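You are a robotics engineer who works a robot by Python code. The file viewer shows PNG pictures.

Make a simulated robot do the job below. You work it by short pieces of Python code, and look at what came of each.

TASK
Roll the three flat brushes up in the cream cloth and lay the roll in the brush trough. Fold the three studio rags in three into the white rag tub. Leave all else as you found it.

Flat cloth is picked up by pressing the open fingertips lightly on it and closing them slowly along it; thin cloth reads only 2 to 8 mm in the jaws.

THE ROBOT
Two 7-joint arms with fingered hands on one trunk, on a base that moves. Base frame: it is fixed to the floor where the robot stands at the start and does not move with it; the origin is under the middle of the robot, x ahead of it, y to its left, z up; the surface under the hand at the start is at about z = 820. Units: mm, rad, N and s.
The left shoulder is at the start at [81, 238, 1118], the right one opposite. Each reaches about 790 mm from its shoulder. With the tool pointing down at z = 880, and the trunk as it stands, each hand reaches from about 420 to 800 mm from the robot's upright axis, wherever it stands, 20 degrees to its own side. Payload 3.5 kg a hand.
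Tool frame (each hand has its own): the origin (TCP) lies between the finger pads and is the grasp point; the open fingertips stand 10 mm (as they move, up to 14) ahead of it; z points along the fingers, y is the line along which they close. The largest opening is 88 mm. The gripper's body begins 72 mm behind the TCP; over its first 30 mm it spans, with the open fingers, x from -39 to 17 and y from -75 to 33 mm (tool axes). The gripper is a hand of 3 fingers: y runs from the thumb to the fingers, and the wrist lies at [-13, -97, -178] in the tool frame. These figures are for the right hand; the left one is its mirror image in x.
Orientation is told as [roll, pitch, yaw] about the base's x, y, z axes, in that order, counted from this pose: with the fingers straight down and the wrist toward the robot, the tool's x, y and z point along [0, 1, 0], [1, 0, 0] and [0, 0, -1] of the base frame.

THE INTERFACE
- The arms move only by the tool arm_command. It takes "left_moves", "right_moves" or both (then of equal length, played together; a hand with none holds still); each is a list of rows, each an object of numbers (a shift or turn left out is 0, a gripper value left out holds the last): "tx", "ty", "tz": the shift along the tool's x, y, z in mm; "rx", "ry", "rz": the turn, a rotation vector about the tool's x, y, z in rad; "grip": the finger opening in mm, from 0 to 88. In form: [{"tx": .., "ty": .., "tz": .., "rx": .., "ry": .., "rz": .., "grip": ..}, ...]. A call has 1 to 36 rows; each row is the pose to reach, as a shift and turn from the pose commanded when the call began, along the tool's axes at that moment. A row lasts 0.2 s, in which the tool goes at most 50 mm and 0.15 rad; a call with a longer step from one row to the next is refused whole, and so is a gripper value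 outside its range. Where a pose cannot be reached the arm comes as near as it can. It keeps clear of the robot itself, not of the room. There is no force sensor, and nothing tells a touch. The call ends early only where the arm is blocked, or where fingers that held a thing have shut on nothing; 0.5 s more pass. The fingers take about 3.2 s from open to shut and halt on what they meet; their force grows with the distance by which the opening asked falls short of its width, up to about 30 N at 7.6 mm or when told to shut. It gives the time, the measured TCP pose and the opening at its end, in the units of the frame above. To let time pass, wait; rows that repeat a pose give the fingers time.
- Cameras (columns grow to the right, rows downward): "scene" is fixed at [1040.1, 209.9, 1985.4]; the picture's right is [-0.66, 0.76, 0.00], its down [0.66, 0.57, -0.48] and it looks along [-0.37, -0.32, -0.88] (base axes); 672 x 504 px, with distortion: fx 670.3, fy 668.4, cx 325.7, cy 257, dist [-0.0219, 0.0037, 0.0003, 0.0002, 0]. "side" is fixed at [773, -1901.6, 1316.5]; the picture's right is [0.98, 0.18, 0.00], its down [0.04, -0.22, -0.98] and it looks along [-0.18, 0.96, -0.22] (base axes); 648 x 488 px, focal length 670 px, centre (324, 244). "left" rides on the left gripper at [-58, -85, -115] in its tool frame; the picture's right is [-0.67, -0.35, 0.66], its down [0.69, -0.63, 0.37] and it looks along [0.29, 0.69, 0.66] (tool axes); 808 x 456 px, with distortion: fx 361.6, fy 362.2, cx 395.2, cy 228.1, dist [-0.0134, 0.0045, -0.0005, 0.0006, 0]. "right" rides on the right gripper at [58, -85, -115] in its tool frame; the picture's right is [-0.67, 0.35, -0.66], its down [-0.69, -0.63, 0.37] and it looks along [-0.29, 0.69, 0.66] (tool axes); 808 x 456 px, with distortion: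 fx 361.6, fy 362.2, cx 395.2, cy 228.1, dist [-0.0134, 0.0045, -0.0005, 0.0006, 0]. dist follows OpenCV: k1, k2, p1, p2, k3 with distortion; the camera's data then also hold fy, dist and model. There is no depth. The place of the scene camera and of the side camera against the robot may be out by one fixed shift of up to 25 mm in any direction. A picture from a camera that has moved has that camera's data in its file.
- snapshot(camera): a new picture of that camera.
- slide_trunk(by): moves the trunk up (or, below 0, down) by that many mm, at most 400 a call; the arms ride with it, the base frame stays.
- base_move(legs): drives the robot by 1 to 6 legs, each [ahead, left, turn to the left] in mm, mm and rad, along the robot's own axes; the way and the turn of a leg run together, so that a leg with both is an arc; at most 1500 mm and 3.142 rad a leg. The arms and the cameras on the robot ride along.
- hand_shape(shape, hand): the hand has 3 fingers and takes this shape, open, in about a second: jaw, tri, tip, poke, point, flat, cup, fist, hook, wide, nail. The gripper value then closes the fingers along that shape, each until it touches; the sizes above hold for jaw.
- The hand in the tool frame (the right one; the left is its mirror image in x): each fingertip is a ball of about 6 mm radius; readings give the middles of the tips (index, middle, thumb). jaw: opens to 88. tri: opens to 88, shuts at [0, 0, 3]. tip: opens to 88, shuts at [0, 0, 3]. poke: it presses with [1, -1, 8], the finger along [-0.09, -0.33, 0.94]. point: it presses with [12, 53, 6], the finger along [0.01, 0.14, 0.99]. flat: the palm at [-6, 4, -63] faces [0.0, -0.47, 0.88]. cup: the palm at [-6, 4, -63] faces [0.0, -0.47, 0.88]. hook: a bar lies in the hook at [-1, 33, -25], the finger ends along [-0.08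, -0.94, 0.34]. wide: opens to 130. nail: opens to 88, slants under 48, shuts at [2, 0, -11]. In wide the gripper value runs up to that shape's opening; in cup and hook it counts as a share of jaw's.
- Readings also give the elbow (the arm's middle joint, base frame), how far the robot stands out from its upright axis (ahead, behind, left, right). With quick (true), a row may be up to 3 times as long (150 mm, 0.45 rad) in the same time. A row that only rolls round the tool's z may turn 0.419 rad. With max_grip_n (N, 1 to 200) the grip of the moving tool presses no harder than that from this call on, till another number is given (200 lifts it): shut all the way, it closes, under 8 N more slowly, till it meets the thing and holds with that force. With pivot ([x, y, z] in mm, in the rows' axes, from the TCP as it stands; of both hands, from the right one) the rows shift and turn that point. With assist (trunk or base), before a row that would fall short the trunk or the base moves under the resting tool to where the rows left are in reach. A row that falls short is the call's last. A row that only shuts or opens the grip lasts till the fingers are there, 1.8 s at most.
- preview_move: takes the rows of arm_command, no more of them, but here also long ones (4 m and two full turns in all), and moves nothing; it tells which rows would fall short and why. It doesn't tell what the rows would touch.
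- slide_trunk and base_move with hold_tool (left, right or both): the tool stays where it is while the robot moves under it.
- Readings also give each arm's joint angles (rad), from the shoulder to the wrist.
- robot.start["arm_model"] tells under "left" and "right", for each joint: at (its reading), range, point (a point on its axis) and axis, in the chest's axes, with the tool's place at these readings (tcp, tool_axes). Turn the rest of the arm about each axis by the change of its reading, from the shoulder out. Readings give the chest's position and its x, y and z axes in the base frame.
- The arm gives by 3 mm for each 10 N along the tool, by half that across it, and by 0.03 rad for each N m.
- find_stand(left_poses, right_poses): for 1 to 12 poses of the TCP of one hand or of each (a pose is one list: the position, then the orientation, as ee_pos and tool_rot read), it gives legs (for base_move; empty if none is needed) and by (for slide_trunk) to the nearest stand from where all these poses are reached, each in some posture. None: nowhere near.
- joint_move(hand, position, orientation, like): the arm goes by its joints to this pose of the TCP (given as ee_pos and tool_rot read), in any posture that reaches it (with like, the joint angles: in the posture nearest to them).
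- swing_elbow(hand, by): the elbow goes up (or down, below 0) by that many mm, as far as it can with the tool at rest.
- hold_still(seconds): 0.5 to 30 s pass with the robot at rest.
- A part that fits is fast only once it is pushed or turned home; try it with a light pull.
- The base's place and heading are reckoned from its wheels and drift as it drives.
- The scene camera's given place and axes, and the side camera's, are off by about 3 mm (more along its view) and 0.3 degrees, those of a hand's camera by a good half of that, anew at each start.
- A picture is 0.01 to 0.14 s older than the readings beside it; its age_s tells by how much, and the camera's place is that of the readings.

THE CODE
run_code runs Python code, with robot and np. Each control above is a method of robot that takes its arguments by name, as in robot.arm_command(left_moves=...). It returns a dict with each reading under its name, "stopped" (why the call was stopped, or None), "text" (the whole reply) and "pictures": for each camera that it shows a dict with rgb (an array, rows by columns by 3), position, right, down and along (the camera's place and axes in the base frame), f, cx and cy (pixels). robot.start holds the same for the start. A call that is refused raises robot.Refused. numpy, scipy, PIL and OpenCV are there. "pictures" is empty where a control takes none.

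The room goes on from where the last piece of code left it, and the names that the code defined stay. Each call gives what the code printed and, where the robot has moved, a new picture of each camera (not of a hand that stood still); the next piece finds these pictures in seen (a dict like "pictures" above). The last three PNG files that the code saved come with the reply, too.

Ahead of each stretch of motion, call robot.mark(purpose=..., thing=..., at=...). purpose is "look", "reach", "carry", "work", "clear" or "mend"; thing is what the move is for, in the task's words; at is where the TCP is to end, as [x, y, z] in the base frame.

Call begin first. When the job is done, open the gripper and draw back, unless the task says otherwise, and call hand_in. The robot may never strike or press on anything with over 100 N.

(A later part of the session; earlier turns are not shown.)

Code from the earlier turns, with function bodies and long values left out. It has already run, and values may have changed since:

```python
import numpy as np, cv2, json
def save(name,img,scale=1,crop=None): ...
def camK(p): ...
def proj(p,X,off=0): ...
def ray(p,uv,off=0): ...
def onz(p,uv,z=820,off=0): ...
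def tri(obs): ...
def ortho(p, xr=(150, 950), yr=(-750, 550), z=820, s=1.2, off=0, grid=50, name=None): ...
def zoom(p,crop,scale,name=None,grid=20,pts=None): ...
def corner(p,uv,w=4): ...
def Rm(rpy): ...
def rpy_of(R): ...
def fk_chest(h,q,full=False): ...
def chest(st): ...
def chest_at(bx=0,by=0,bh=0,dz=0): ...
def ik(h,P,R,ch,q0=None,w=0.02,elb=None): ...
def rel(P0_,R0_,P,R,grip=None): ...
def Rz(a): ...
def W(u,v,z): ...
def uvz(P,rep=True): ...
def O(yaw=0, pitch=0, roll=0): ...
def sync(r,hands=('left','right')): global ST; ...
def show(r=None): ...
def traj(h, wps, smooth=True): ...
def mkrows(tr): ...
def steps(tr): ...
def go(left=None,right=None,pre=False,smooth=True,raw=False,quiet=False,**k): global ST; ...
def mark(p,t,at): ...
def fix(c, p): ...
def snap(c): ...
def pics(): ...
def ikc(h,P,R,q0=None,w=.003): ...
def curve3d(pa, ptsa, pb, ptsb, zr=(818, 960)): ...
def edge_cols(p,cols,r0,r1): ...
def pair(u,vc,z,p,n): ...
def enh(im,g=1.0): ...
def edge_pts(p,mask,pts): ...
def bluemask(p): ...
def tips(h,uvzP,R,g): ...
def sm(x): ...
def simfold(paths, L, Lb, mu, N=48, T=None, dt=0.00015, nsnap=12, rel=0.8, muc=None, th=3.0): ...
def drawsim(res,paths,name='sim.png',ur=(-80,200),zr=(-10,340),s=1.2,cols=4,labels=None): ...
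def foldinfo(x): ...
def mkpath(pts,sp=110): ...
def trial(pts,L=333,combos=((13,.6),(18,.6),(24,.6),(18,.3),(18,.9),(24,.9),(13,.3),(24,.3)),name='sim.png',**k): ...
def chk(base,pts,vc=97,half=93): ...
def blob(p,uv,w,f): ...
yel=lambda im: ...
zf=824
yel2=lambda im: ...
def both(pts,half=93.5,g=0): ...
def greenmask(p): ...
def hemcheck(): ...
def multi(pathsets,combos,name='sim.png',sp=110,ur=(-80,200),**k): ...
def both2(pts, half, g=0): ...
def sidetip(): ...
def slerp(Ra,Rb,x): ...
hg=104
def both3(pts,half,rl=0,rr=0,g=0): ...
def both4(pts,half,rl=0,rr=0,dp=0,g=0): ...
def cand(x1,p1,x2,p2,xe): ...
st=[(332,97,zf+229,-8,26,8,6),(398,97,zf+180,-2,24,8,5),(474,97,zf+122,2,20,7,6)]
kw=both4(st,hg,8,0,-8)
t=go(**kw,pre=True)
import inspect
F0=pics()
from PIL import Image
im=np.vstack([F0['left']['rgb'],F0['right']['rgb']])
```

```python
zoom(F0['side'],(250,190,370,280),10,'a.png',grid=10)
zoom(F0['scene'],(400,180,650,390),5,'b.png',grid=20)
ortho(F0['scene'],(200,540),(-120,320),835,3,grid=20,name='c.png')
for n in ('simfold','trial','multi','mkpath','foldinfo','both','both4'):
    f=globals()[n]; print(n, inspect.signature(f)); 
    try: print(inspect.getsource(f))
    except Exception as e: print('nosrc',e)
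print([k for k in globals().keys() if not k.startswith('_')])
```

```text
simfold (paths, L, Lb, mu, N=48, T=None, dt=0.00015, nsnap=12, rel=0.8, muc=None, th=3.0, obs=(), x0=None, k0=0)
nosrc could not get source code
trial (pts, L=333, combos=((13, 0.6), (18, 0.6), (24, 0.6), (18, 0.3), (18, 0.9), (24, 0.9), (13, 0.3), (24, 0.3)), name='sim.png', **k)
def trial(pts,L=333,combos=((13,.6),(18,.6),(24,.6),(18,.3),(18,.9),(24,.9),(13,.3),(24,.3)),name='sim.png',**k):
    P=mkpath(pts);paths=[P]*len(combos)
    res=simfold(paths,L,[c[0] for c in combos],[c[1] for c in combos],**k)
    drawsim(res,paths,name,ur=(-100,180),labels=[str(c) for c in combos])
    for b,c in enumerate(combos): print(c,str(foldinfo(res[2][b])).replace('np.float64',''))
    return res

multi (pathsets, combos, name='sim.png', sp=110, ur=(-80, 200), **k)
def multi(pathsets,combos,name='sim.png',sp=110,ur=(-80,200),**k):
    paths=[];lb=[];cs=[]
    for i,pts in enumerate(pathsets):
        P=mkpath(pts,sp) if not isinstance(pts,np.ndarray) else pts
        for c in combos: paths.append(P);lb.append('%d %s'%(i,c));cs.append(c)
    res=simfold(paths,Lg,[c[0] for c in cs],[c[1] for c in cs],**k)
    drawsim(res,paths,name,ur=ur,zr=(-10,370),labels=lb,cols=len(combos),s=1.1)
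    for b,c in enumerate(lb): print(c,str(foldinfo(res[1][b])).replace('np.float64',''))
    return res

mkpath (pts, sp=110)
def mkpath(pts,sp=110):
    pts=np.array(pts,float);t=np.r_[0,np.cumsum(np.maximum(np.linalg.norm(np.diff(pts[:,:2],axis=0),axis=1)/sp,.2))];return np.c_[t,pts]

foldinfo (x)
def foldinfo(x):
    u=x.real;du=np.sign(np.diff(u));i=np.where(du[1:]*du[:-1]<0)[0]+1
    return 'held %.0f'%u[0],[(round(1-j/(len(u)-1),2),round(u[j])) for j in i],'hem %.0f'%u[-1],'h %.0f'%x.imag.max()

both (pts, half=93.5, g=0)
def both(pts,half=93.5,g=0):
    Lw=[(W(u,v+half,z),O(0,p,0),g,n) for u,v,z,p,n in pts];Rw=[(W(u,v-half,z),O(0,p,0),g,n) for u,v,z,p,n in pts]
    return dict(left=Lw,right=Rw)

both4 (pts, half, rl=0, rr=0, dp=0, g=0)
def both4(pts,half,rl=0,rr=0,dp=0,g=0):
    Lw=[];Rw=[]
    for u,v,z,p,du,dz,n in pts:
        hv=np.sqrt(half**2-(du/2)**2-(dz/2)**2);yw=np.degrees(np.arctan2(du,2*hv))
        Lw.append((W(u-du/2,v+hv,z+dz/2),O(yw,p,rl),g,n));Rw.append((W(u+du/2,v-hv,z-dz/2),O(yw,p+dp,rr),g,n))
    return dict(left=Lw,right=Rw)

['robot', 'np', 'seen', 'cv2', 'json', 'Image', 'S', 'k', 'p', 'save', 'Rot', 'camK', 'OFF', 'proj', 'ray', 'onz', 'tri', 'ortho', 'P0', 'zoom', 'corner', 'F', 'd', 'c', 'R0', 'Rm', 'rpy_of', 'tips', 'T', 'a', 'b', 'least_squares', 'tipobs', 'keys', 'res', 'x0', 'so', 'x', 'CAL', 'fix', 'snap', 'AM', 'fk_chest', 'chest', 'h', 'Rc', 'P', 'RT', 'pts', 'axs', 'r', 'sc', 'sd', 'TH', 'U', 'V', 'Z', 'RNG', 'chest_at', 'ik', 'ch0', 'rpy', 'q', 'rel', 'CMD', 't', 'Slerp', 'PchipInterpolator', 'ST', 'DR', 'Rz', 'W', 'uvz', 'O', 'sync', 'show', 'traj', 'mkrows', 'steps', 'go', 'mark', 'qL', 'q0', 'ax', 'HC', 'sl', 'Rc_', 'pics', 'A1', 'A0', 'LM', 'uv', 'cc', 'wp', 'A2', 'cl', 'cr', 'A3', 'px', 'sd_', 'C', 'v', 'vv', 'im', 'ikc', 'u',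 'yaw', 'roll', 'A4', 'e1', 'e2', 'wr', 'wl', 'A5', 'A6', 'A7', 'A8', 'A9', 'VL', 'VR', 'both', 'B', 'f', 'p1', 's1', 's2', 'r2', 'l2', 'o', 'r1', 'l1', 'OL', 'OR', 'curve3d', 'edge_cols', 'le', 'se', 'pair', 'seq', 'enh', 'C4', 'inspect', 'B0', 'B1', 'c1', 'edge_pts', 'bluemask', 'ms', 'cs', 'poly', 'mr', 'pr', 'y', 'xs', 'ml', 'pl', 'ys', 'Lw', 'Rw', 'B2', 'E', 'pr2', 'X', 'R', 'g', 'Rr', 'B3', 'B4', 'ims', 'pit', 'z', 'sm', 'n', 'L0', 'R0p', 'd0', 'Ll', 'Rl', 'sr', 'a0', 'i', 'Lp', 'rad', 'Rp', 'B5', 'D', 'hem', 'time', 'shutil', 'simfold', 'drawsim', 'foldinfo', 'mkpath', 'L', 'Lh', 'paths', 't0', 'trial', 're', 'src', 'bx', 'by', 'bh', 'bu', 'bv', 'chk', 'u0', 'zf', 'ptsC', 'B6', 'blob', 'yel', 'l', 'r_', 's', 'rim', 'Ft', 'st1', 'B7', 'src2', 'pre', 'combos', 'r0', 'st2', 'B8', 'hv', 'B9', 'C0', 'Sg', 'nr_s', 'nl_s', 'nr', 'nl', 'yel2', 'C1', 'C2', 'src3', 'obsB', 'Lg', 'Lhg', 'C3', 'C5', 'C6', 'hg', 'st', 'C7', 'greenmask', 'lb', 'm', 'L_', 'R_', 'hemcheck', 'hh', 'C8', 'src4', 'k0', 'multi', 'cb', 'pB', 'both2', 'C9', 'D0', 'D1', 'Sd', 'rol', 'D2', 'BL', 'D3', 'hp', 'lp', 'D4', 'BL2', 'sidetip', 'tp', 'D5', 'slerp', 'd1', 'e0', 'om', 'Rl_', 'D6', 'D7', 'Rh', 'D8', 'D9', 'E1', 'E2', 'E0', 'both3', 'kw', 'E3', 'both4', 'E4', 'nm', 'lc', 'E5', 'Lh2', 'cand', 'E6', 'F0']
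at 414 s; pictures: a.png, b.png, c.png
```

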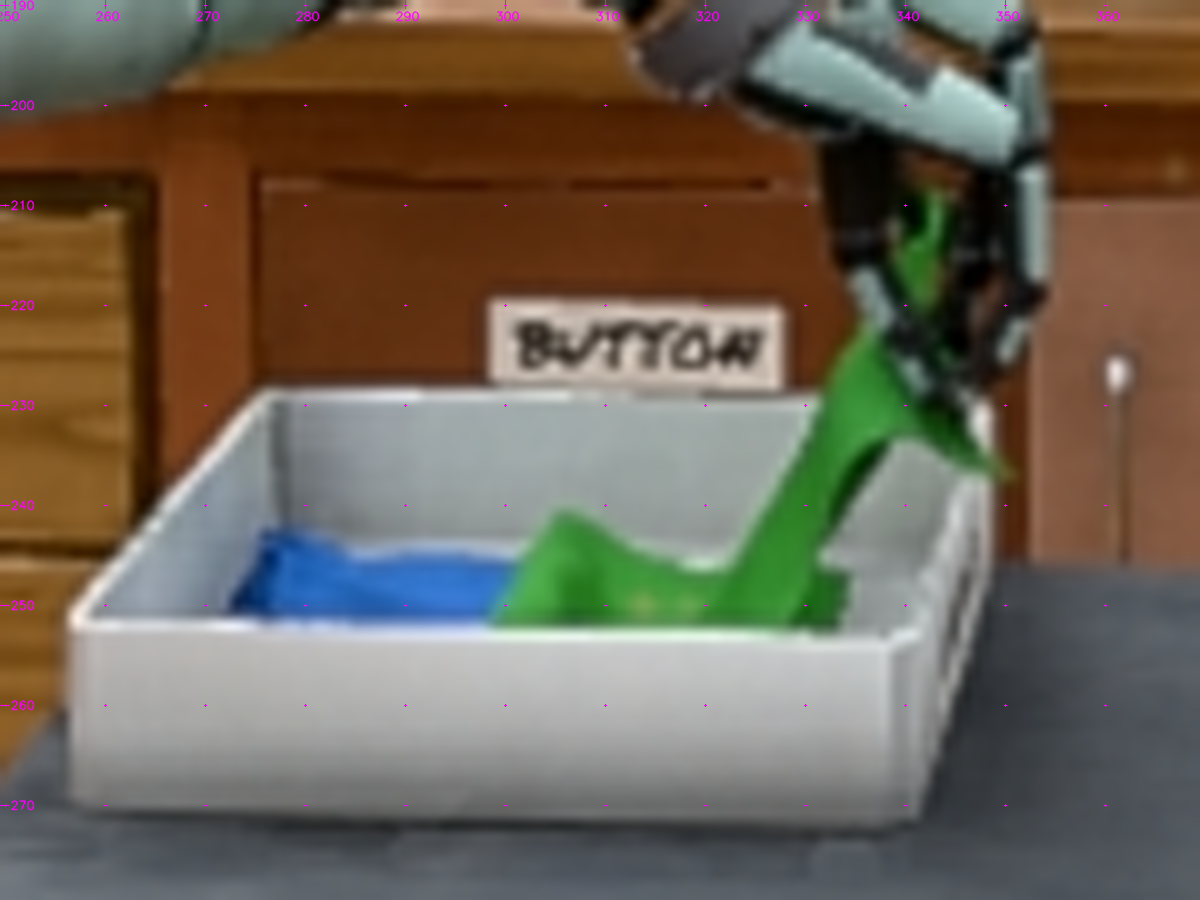

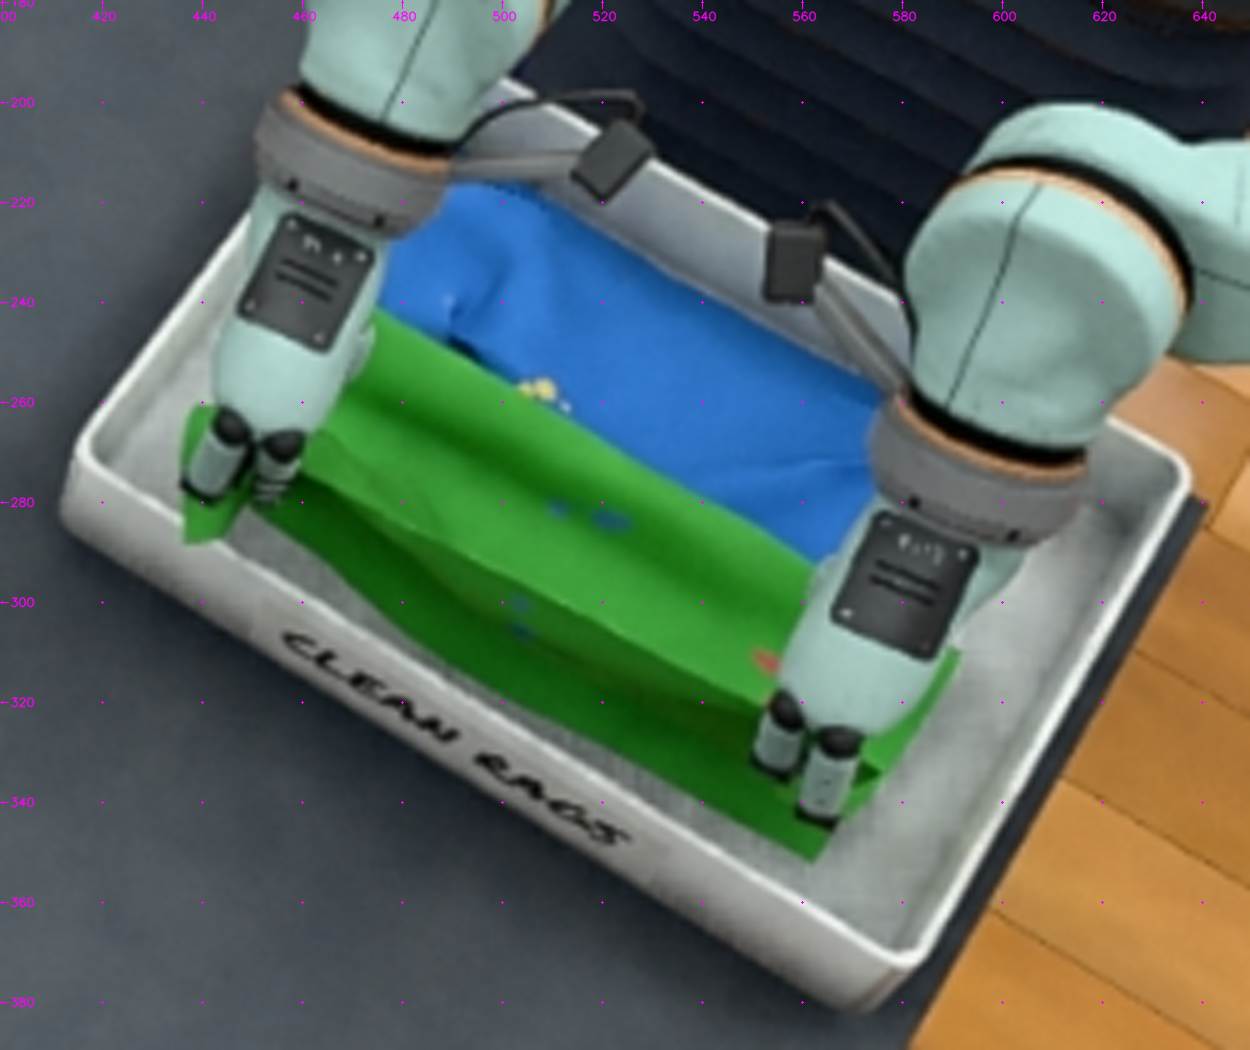

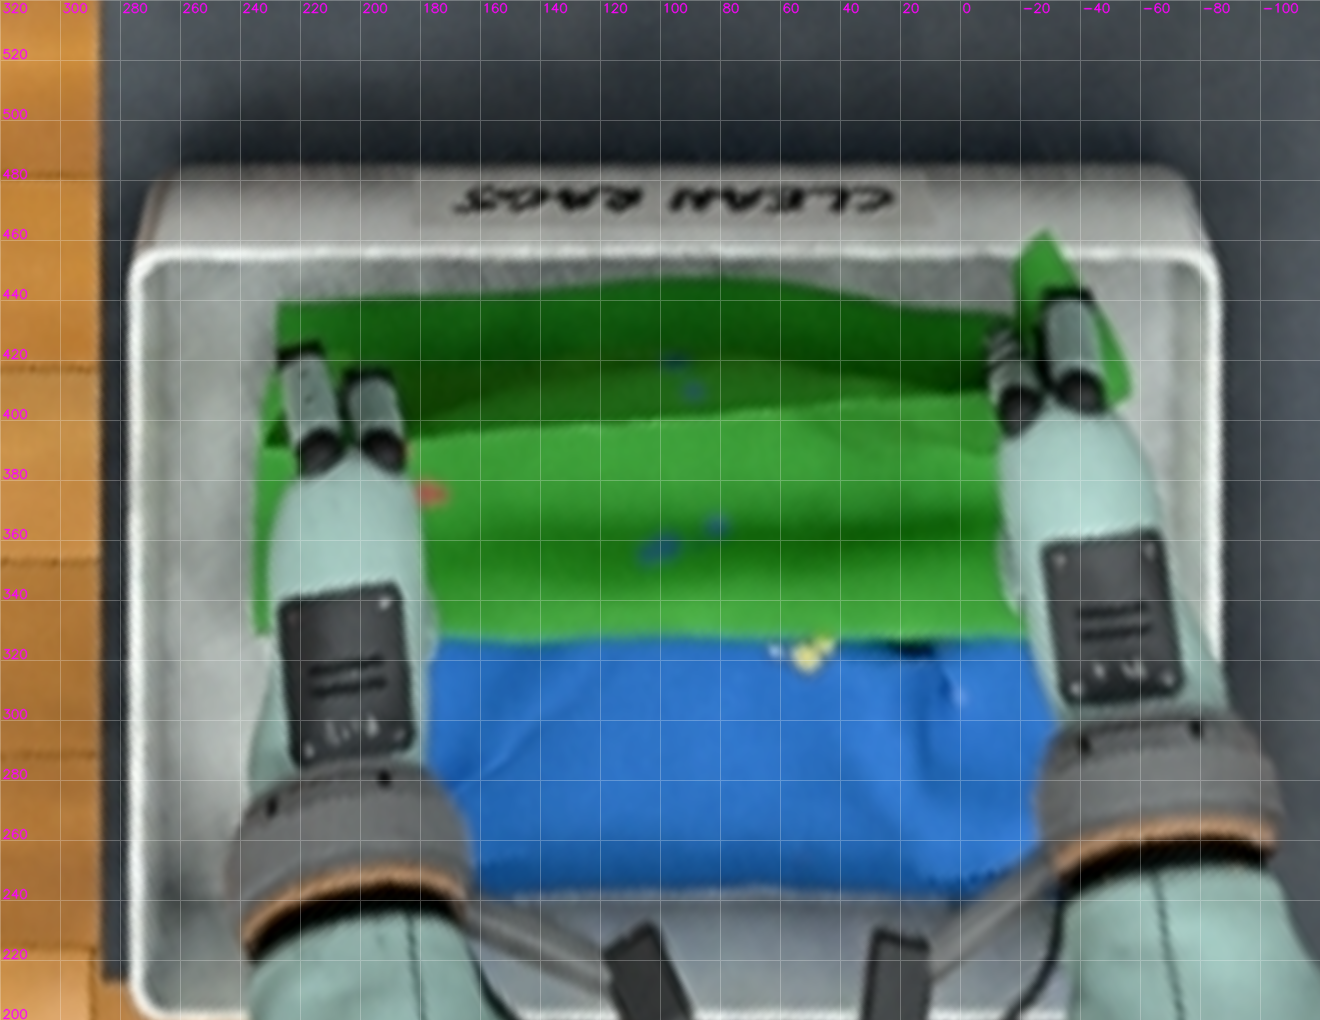

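```python
kw=both4([(456,96,zf+98,-2,16,5,4),(422,95,zf+69,-10,12,4,4),(376,95,zf+45,-20,8,3,5)],hg,8,0,-8)
print(go(pre=True,**kw))
mark('work','green rag (fold the last third over)',W(376,95,zf+45))
go(**kw); show()
F1=pics()
zoom(F1['side'],(250,190,370,280),10,'a.png',grid=10)
zoom(F1['scene'],(400,150,650,390),5,'b.png',grid=20)
im=np.vstack([F1['left']['rgb'],F1['right']['rgb']])
Image.fromarray(im).resize((1212,1368),Image.LANCZOS).save('hands.png')
```

```text
{'left': (13, 11.7, 0.035), 'right': (13, 12.3, 0.035)}
every row is in reach
every row is in reach
left fingertips at the last pose, as now bent (base frame): [[364.0, 220.0, 869.0], [361.0, 234.0, 872.0], [355.0, 223.0, 870.0]]
right fingertips at the last pose, as now bent (base frame): [[380.0, 23.0, 864.0], [384.0, 7.0, 864.0], [379.0, 14.0, 863.0]]
t 416.9 stopped None
left uvz [371.44 198.83 870.6 ] rpy [  8.08 -20.     2.12] w 4.8 err [-0.55 -0.12  0.1 ] elb [ 203.  442. 1127.] q [1.555, 0.819, -1.695, 2.061, 0.951, -1.859, 2.464]
right uvz [379.78  -8.55 866.7 ] rpy [  0.29 -27.79   2.  ] w 0.0 err [-0.25  0.35 -0.8 ] elb [ 133. -305.  992.] q [0.986, 0.782, -1.147, 2.065, 0.424, -1.655, 1.97]
t 416.9 stopped None
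left uvz [371.44 198.83 870.6 ] rpy [  8.08 -20.     2.12] w 4.8 err [-0.55 -0.12  0.1 ] elb [ 203.  442. 1127.] q [1.555, 0.819, -1.695, 2.061, 0.951, -1.859, 2.464]
right uvz [379.78  -8.55 866.7 ] rpy [  0.29 -27.79   2.  ] w 0.0 err [-0.25  0.35 -0.8 ] elb [ 133. -305.  992.] q [0.986, 0.782, -1.147, 2.065, 0.424, -1.655, 1.97]
at 417 s; pictures: scene, right, left, side, a.png, b.png, hands.png
```

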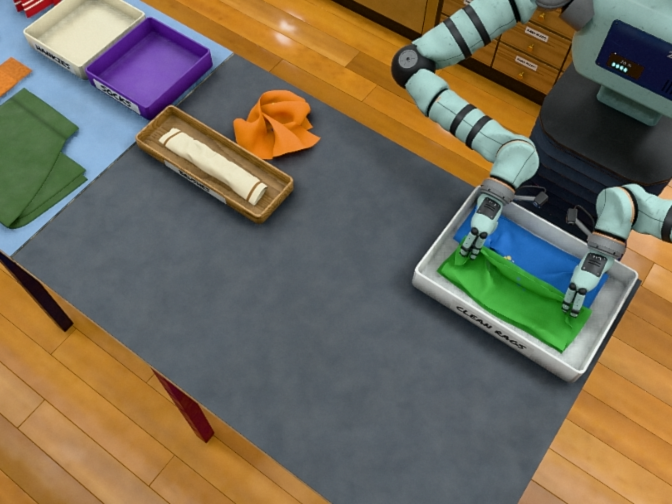

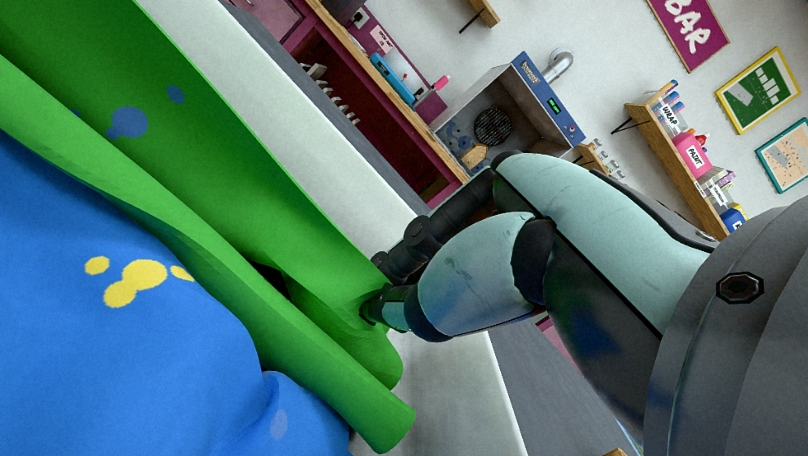

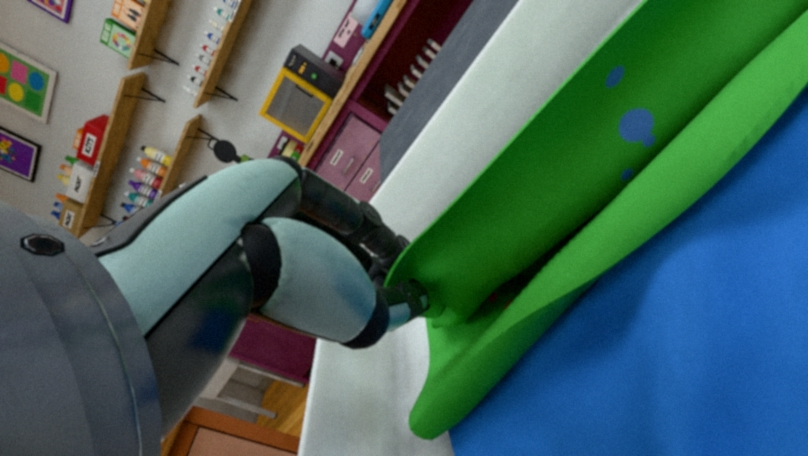

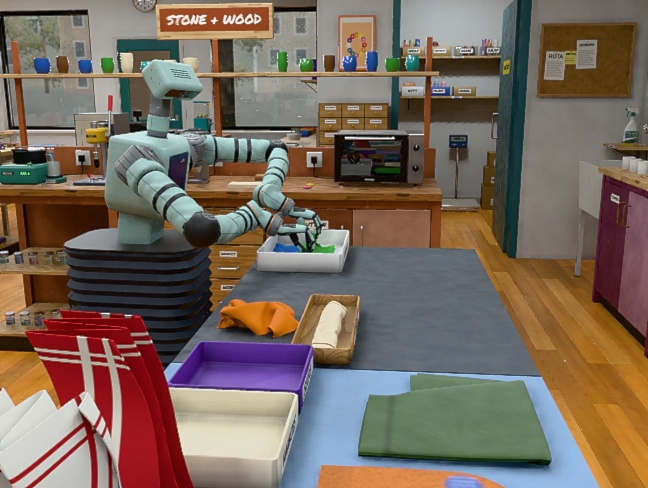

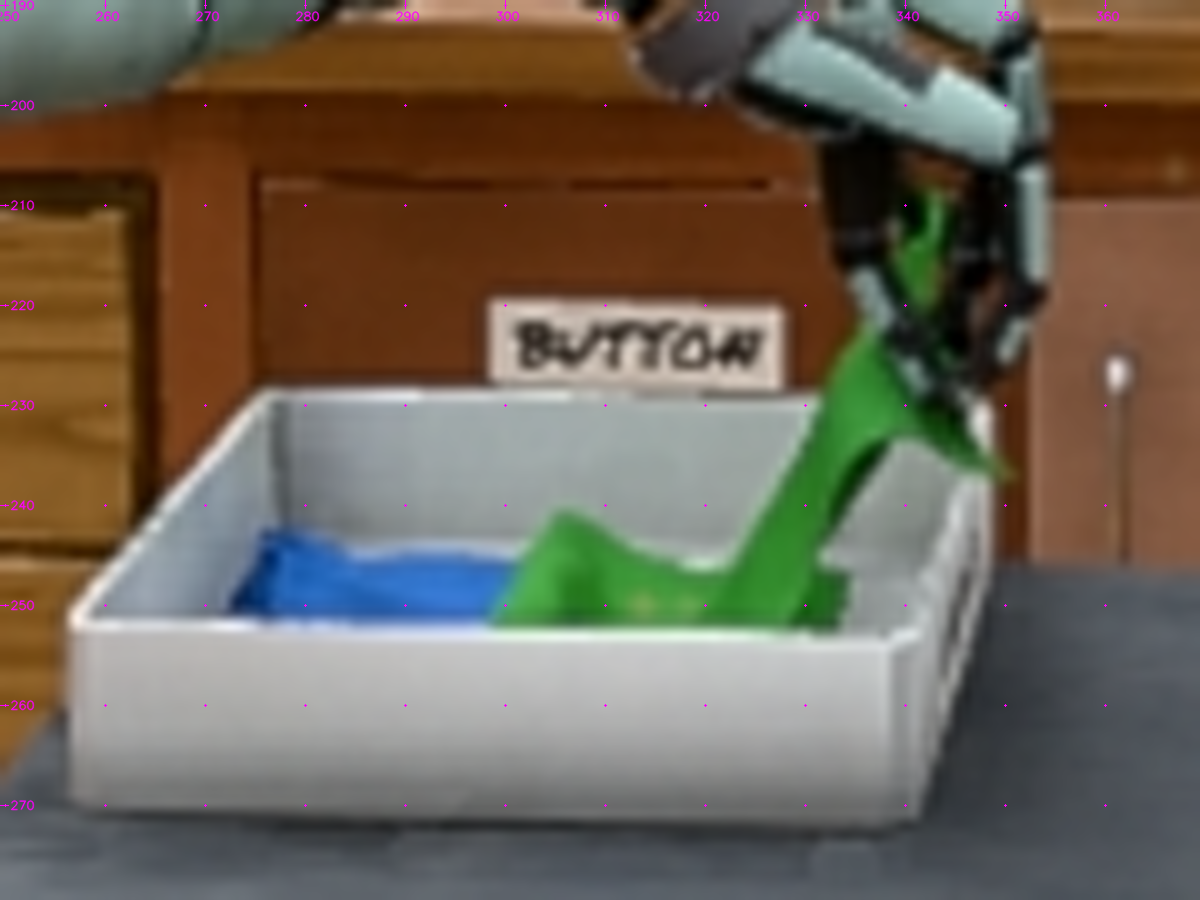

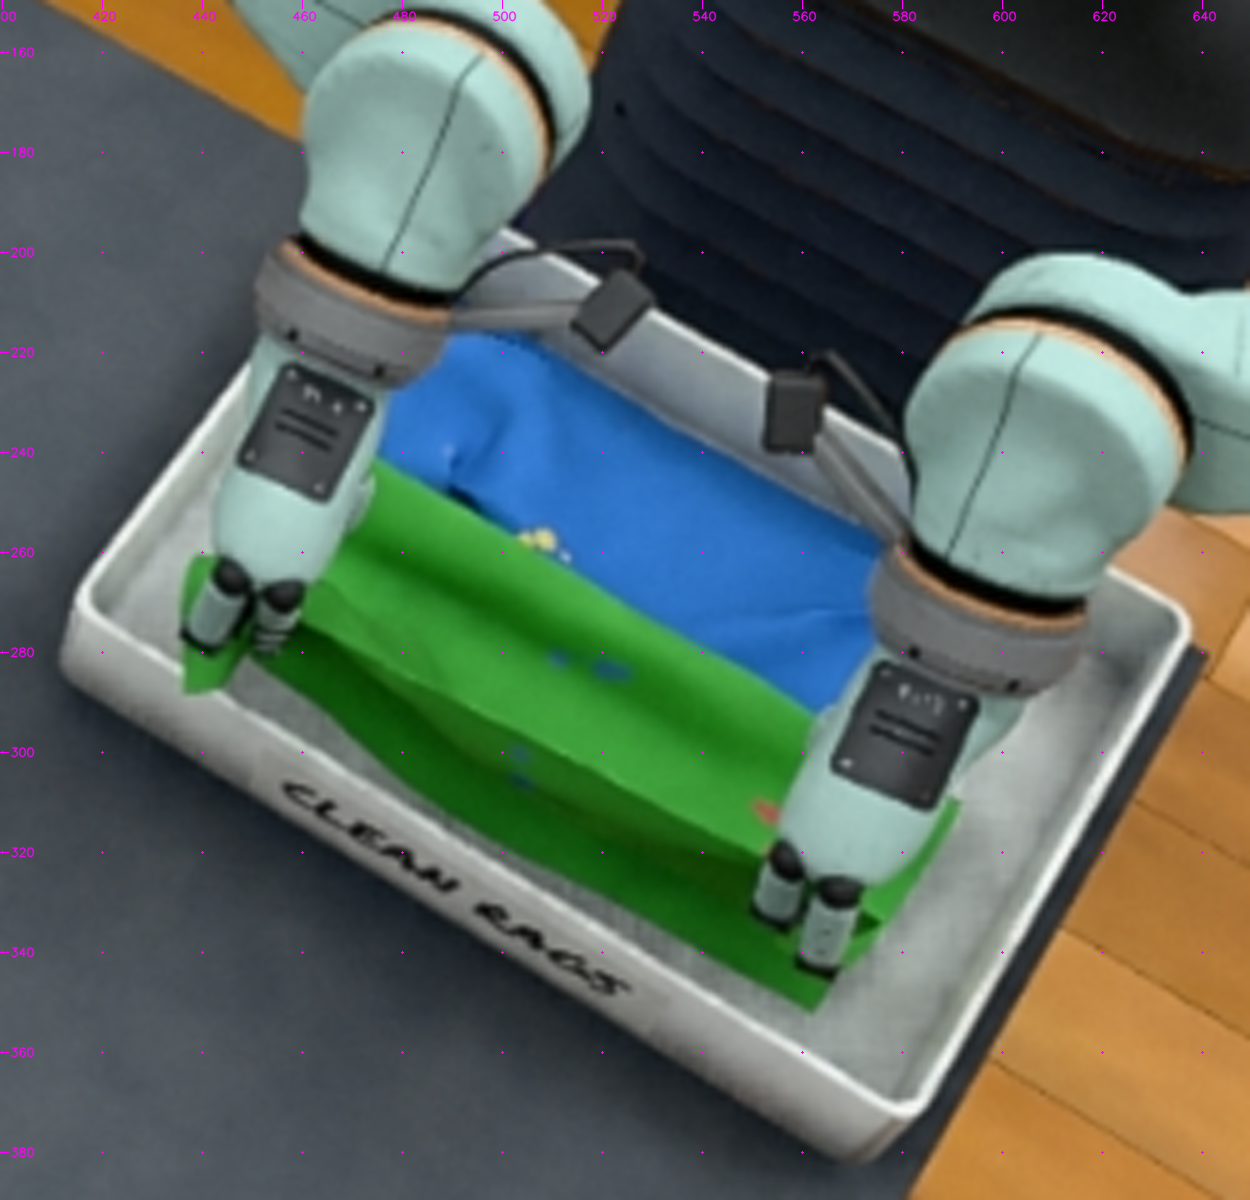

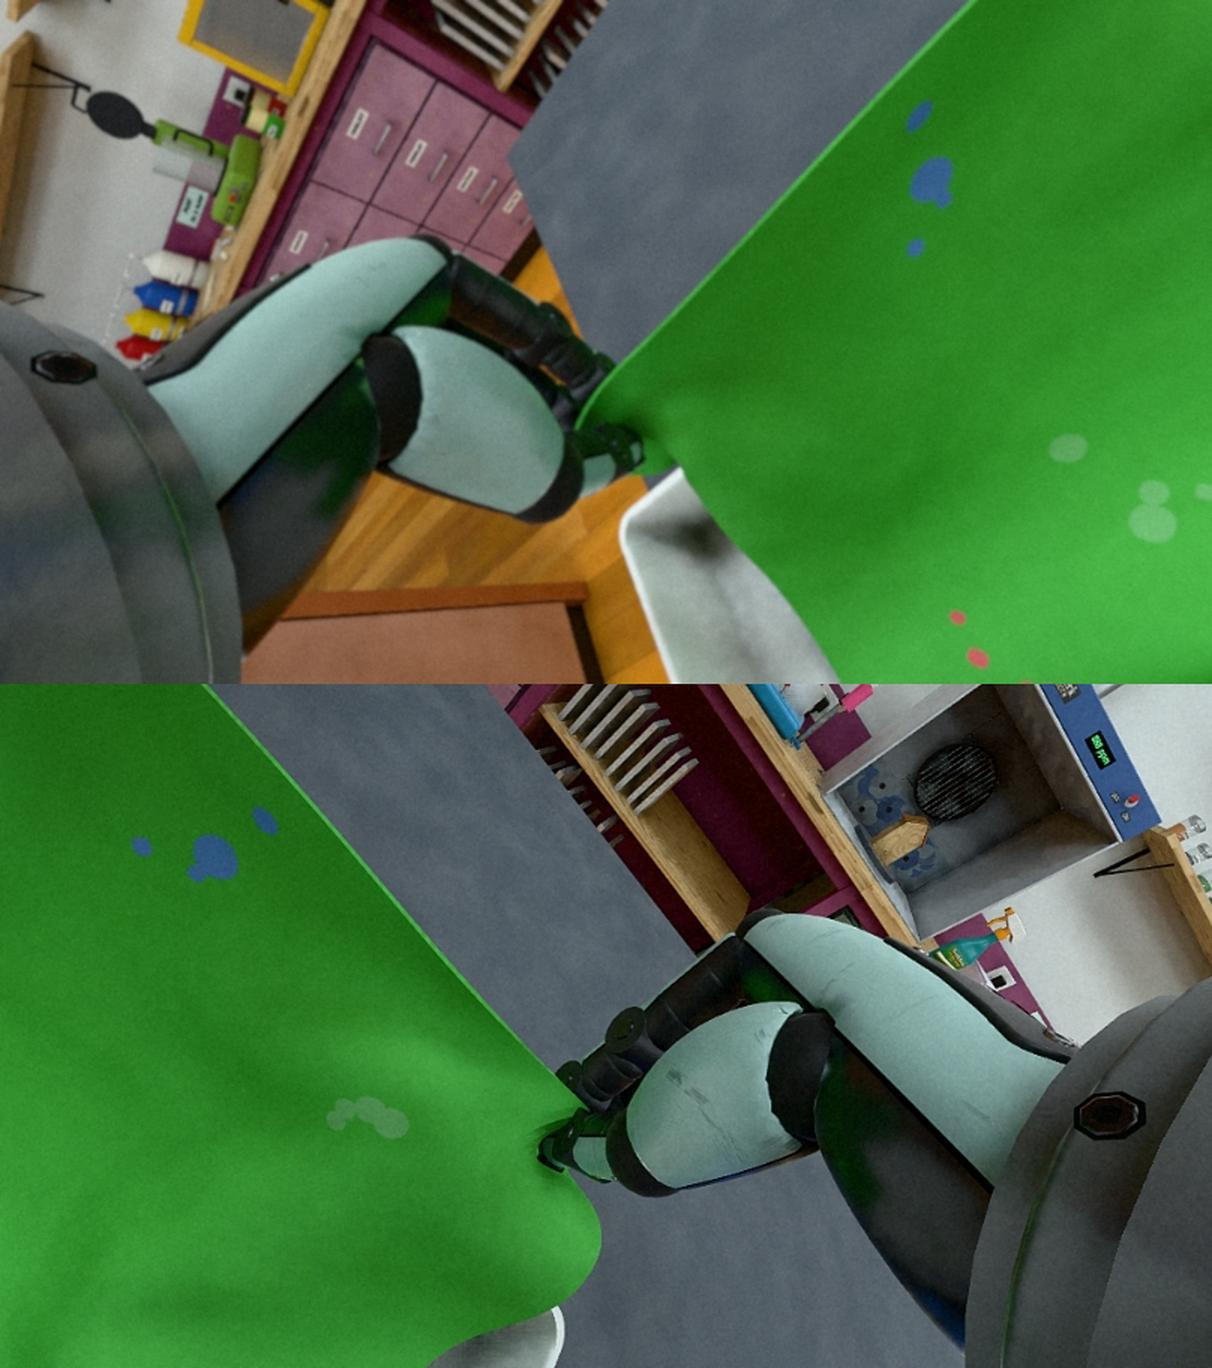

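```python
def fresh(cs=('scene','side','left','right')): return {c:snap(c) for c in cs}
F1=fresh()
zoom(F1['side'],(250,190,370,280),10,'a.png',grid=10)
zoom(F1['scene'],(400,170,650,390),5,'b.png',grid=20)
ortho(F1['scene'],(200,540),(-120,320),845,3,grid=20,name='c.png')
```

```text
at 417 s; pictures: a.png, b.png, c.png
```

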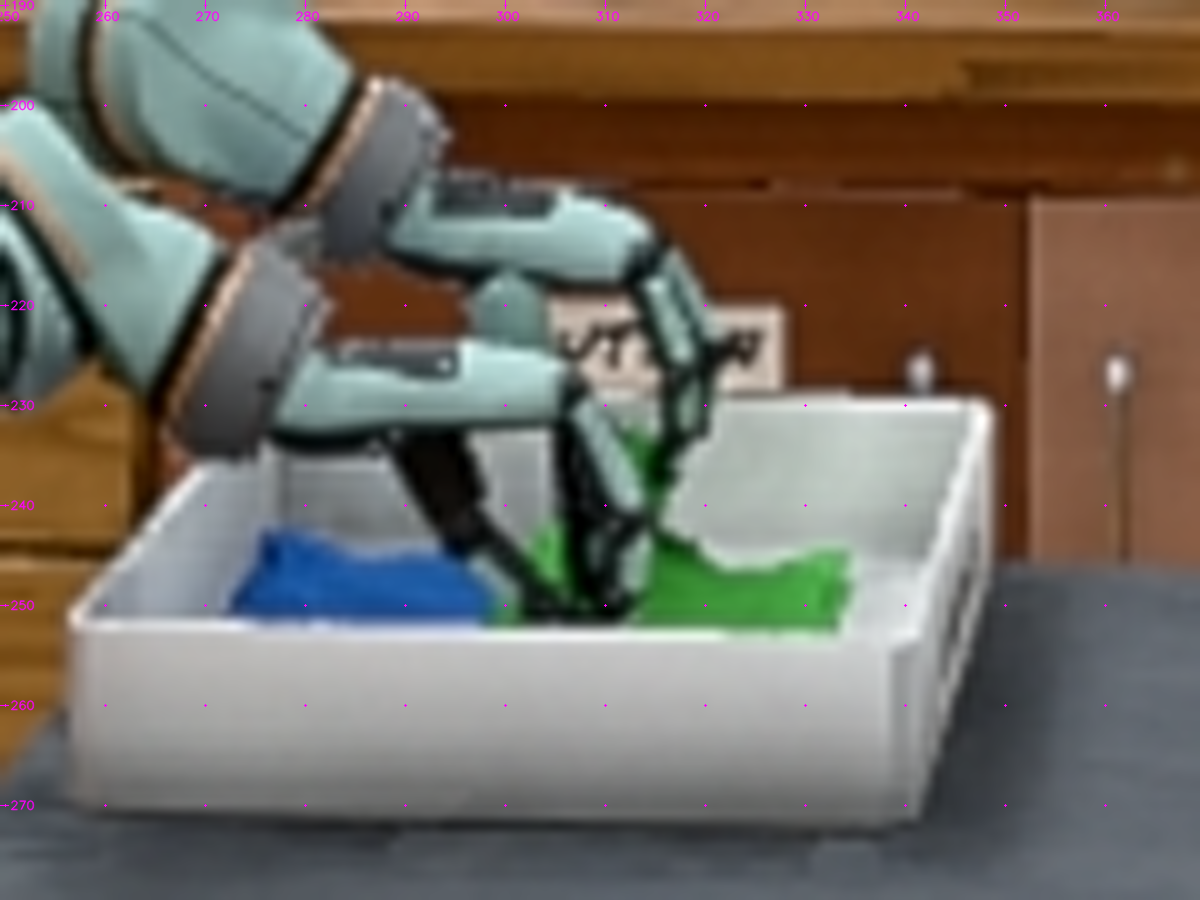

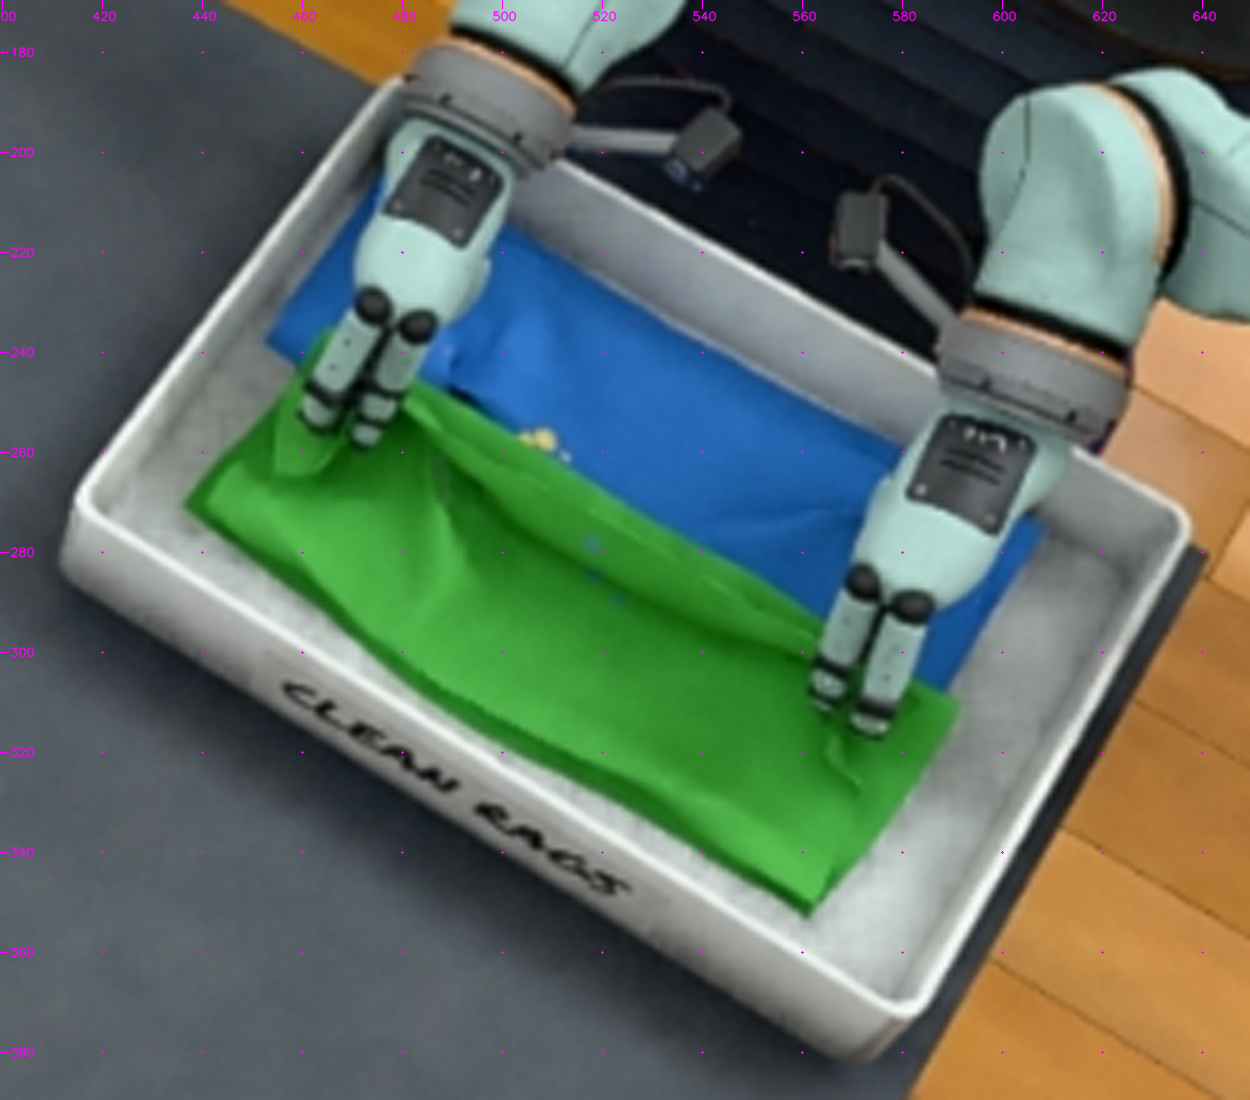

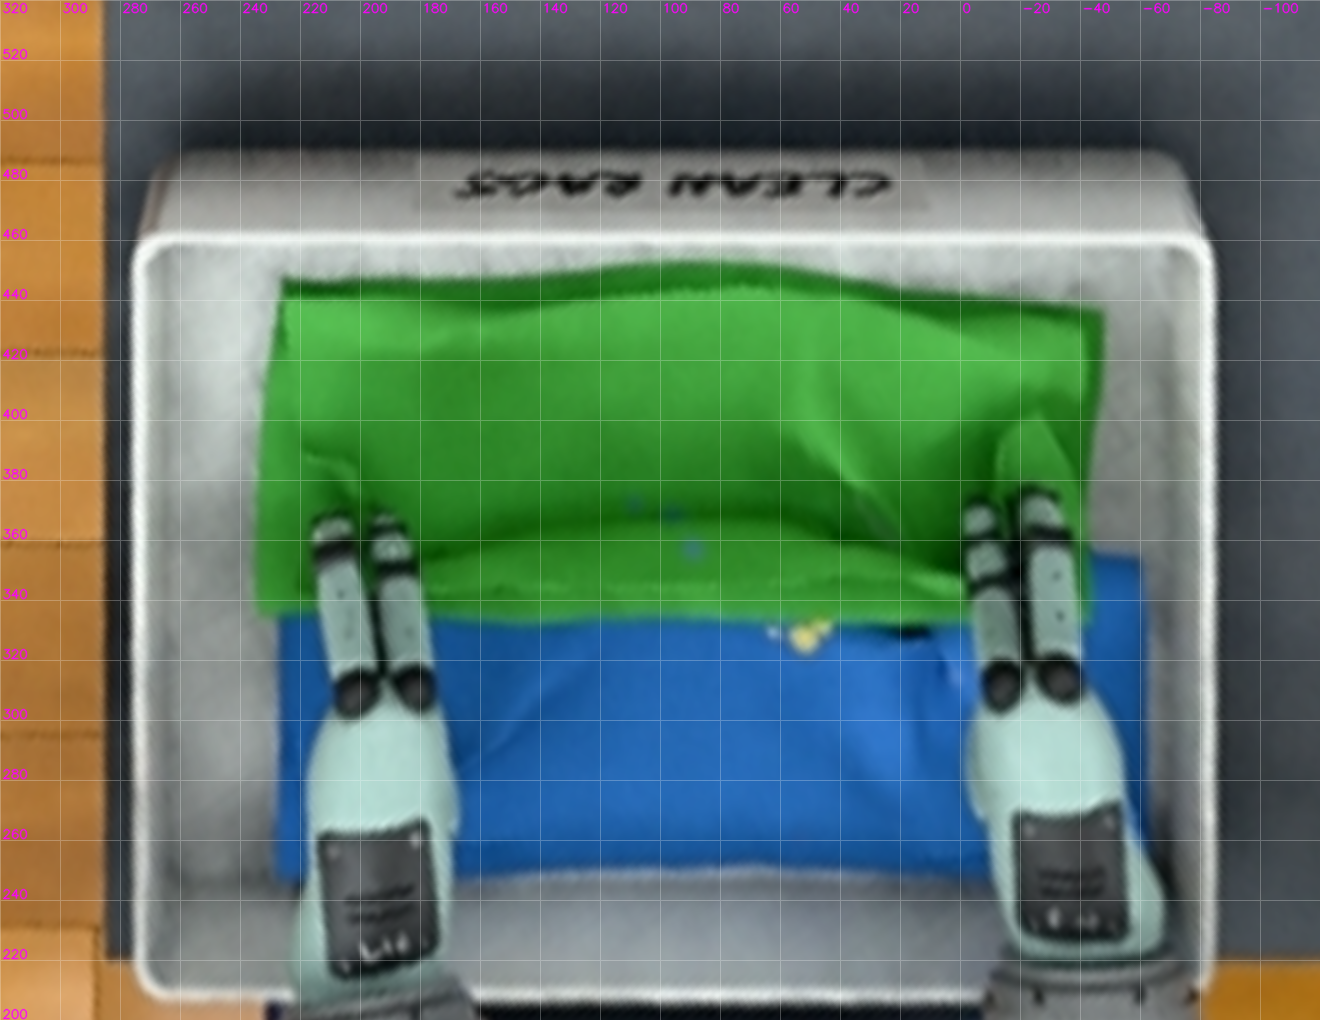

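```python
mark('clear','green rag (let go)',W(335,95,930))
Lw=[(W(359,199,868.5),O(2,-22,8),0,2),(W(357,200,869),O(2,-22,8),14,3),(W(353,201,872),O(2,-22,8),24,2),(W(330,206,925),O(2,-16,8),26,4)]
Rw=[(W(366,-9,866),O(2,-28,0),0,2),(W(364,-10,866.5),O(2,-28,0),14,3),(W(360,-11,870),O(2,-28,0),24,2),(W(335,-16,922),O(2,-20,0),26,4)]
print(go(left=Lw,right=Rw,pre=True))
go(left=Lw,right=Rw)
F2=fresh()
zoom(F2['side'],(250,190,370,280),10,'a.png',grid=10)
ortho(F2['scene'],(200,540),(-120,320),845,3,grid=20,name='c.png')
```

```text
{'left': (11, 21.2, 0.026), 'right': (11, 21.0, 0.035)}
every row is in reach
every row is in reach
left fingertips at the last pose, as now bent (base frame): [[321.0, 223.0, 923.0], [319.0, 238.0, 926.0], [311.0, 227.0, 924.0]]
right fingertips at the last pose, as now bent (base frame): [[335.0, 12.0, 919.0], [339.0, -4.0, 919.0], [334.0, 3.0, 918.0]]
t 420.7 stopped None
left uvz [329.18 205.92 924.3 ] rpy [  8.19 -16.1    1.77] w 24.2 err [-0.81 -0.15 -0.7 ] elb [ 194.  460. 1166.] q [1.653, 0.923, -1.621, 2.271, 1.204, -1.979, 2.501]
right uvz [334.5  -16.16 921.2 ] rpy [ -0.29 -20.11   2.29] w 25.3 err [-0.48 -0.2  -0.8 ] elb [ 137. -314. 1011.] q [1.018, 0.829, -0.991, 2.281, 0.846, -1.96, 1.991]
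at 421 s; pictures: scene, right, left, side, a.png, c.png
```

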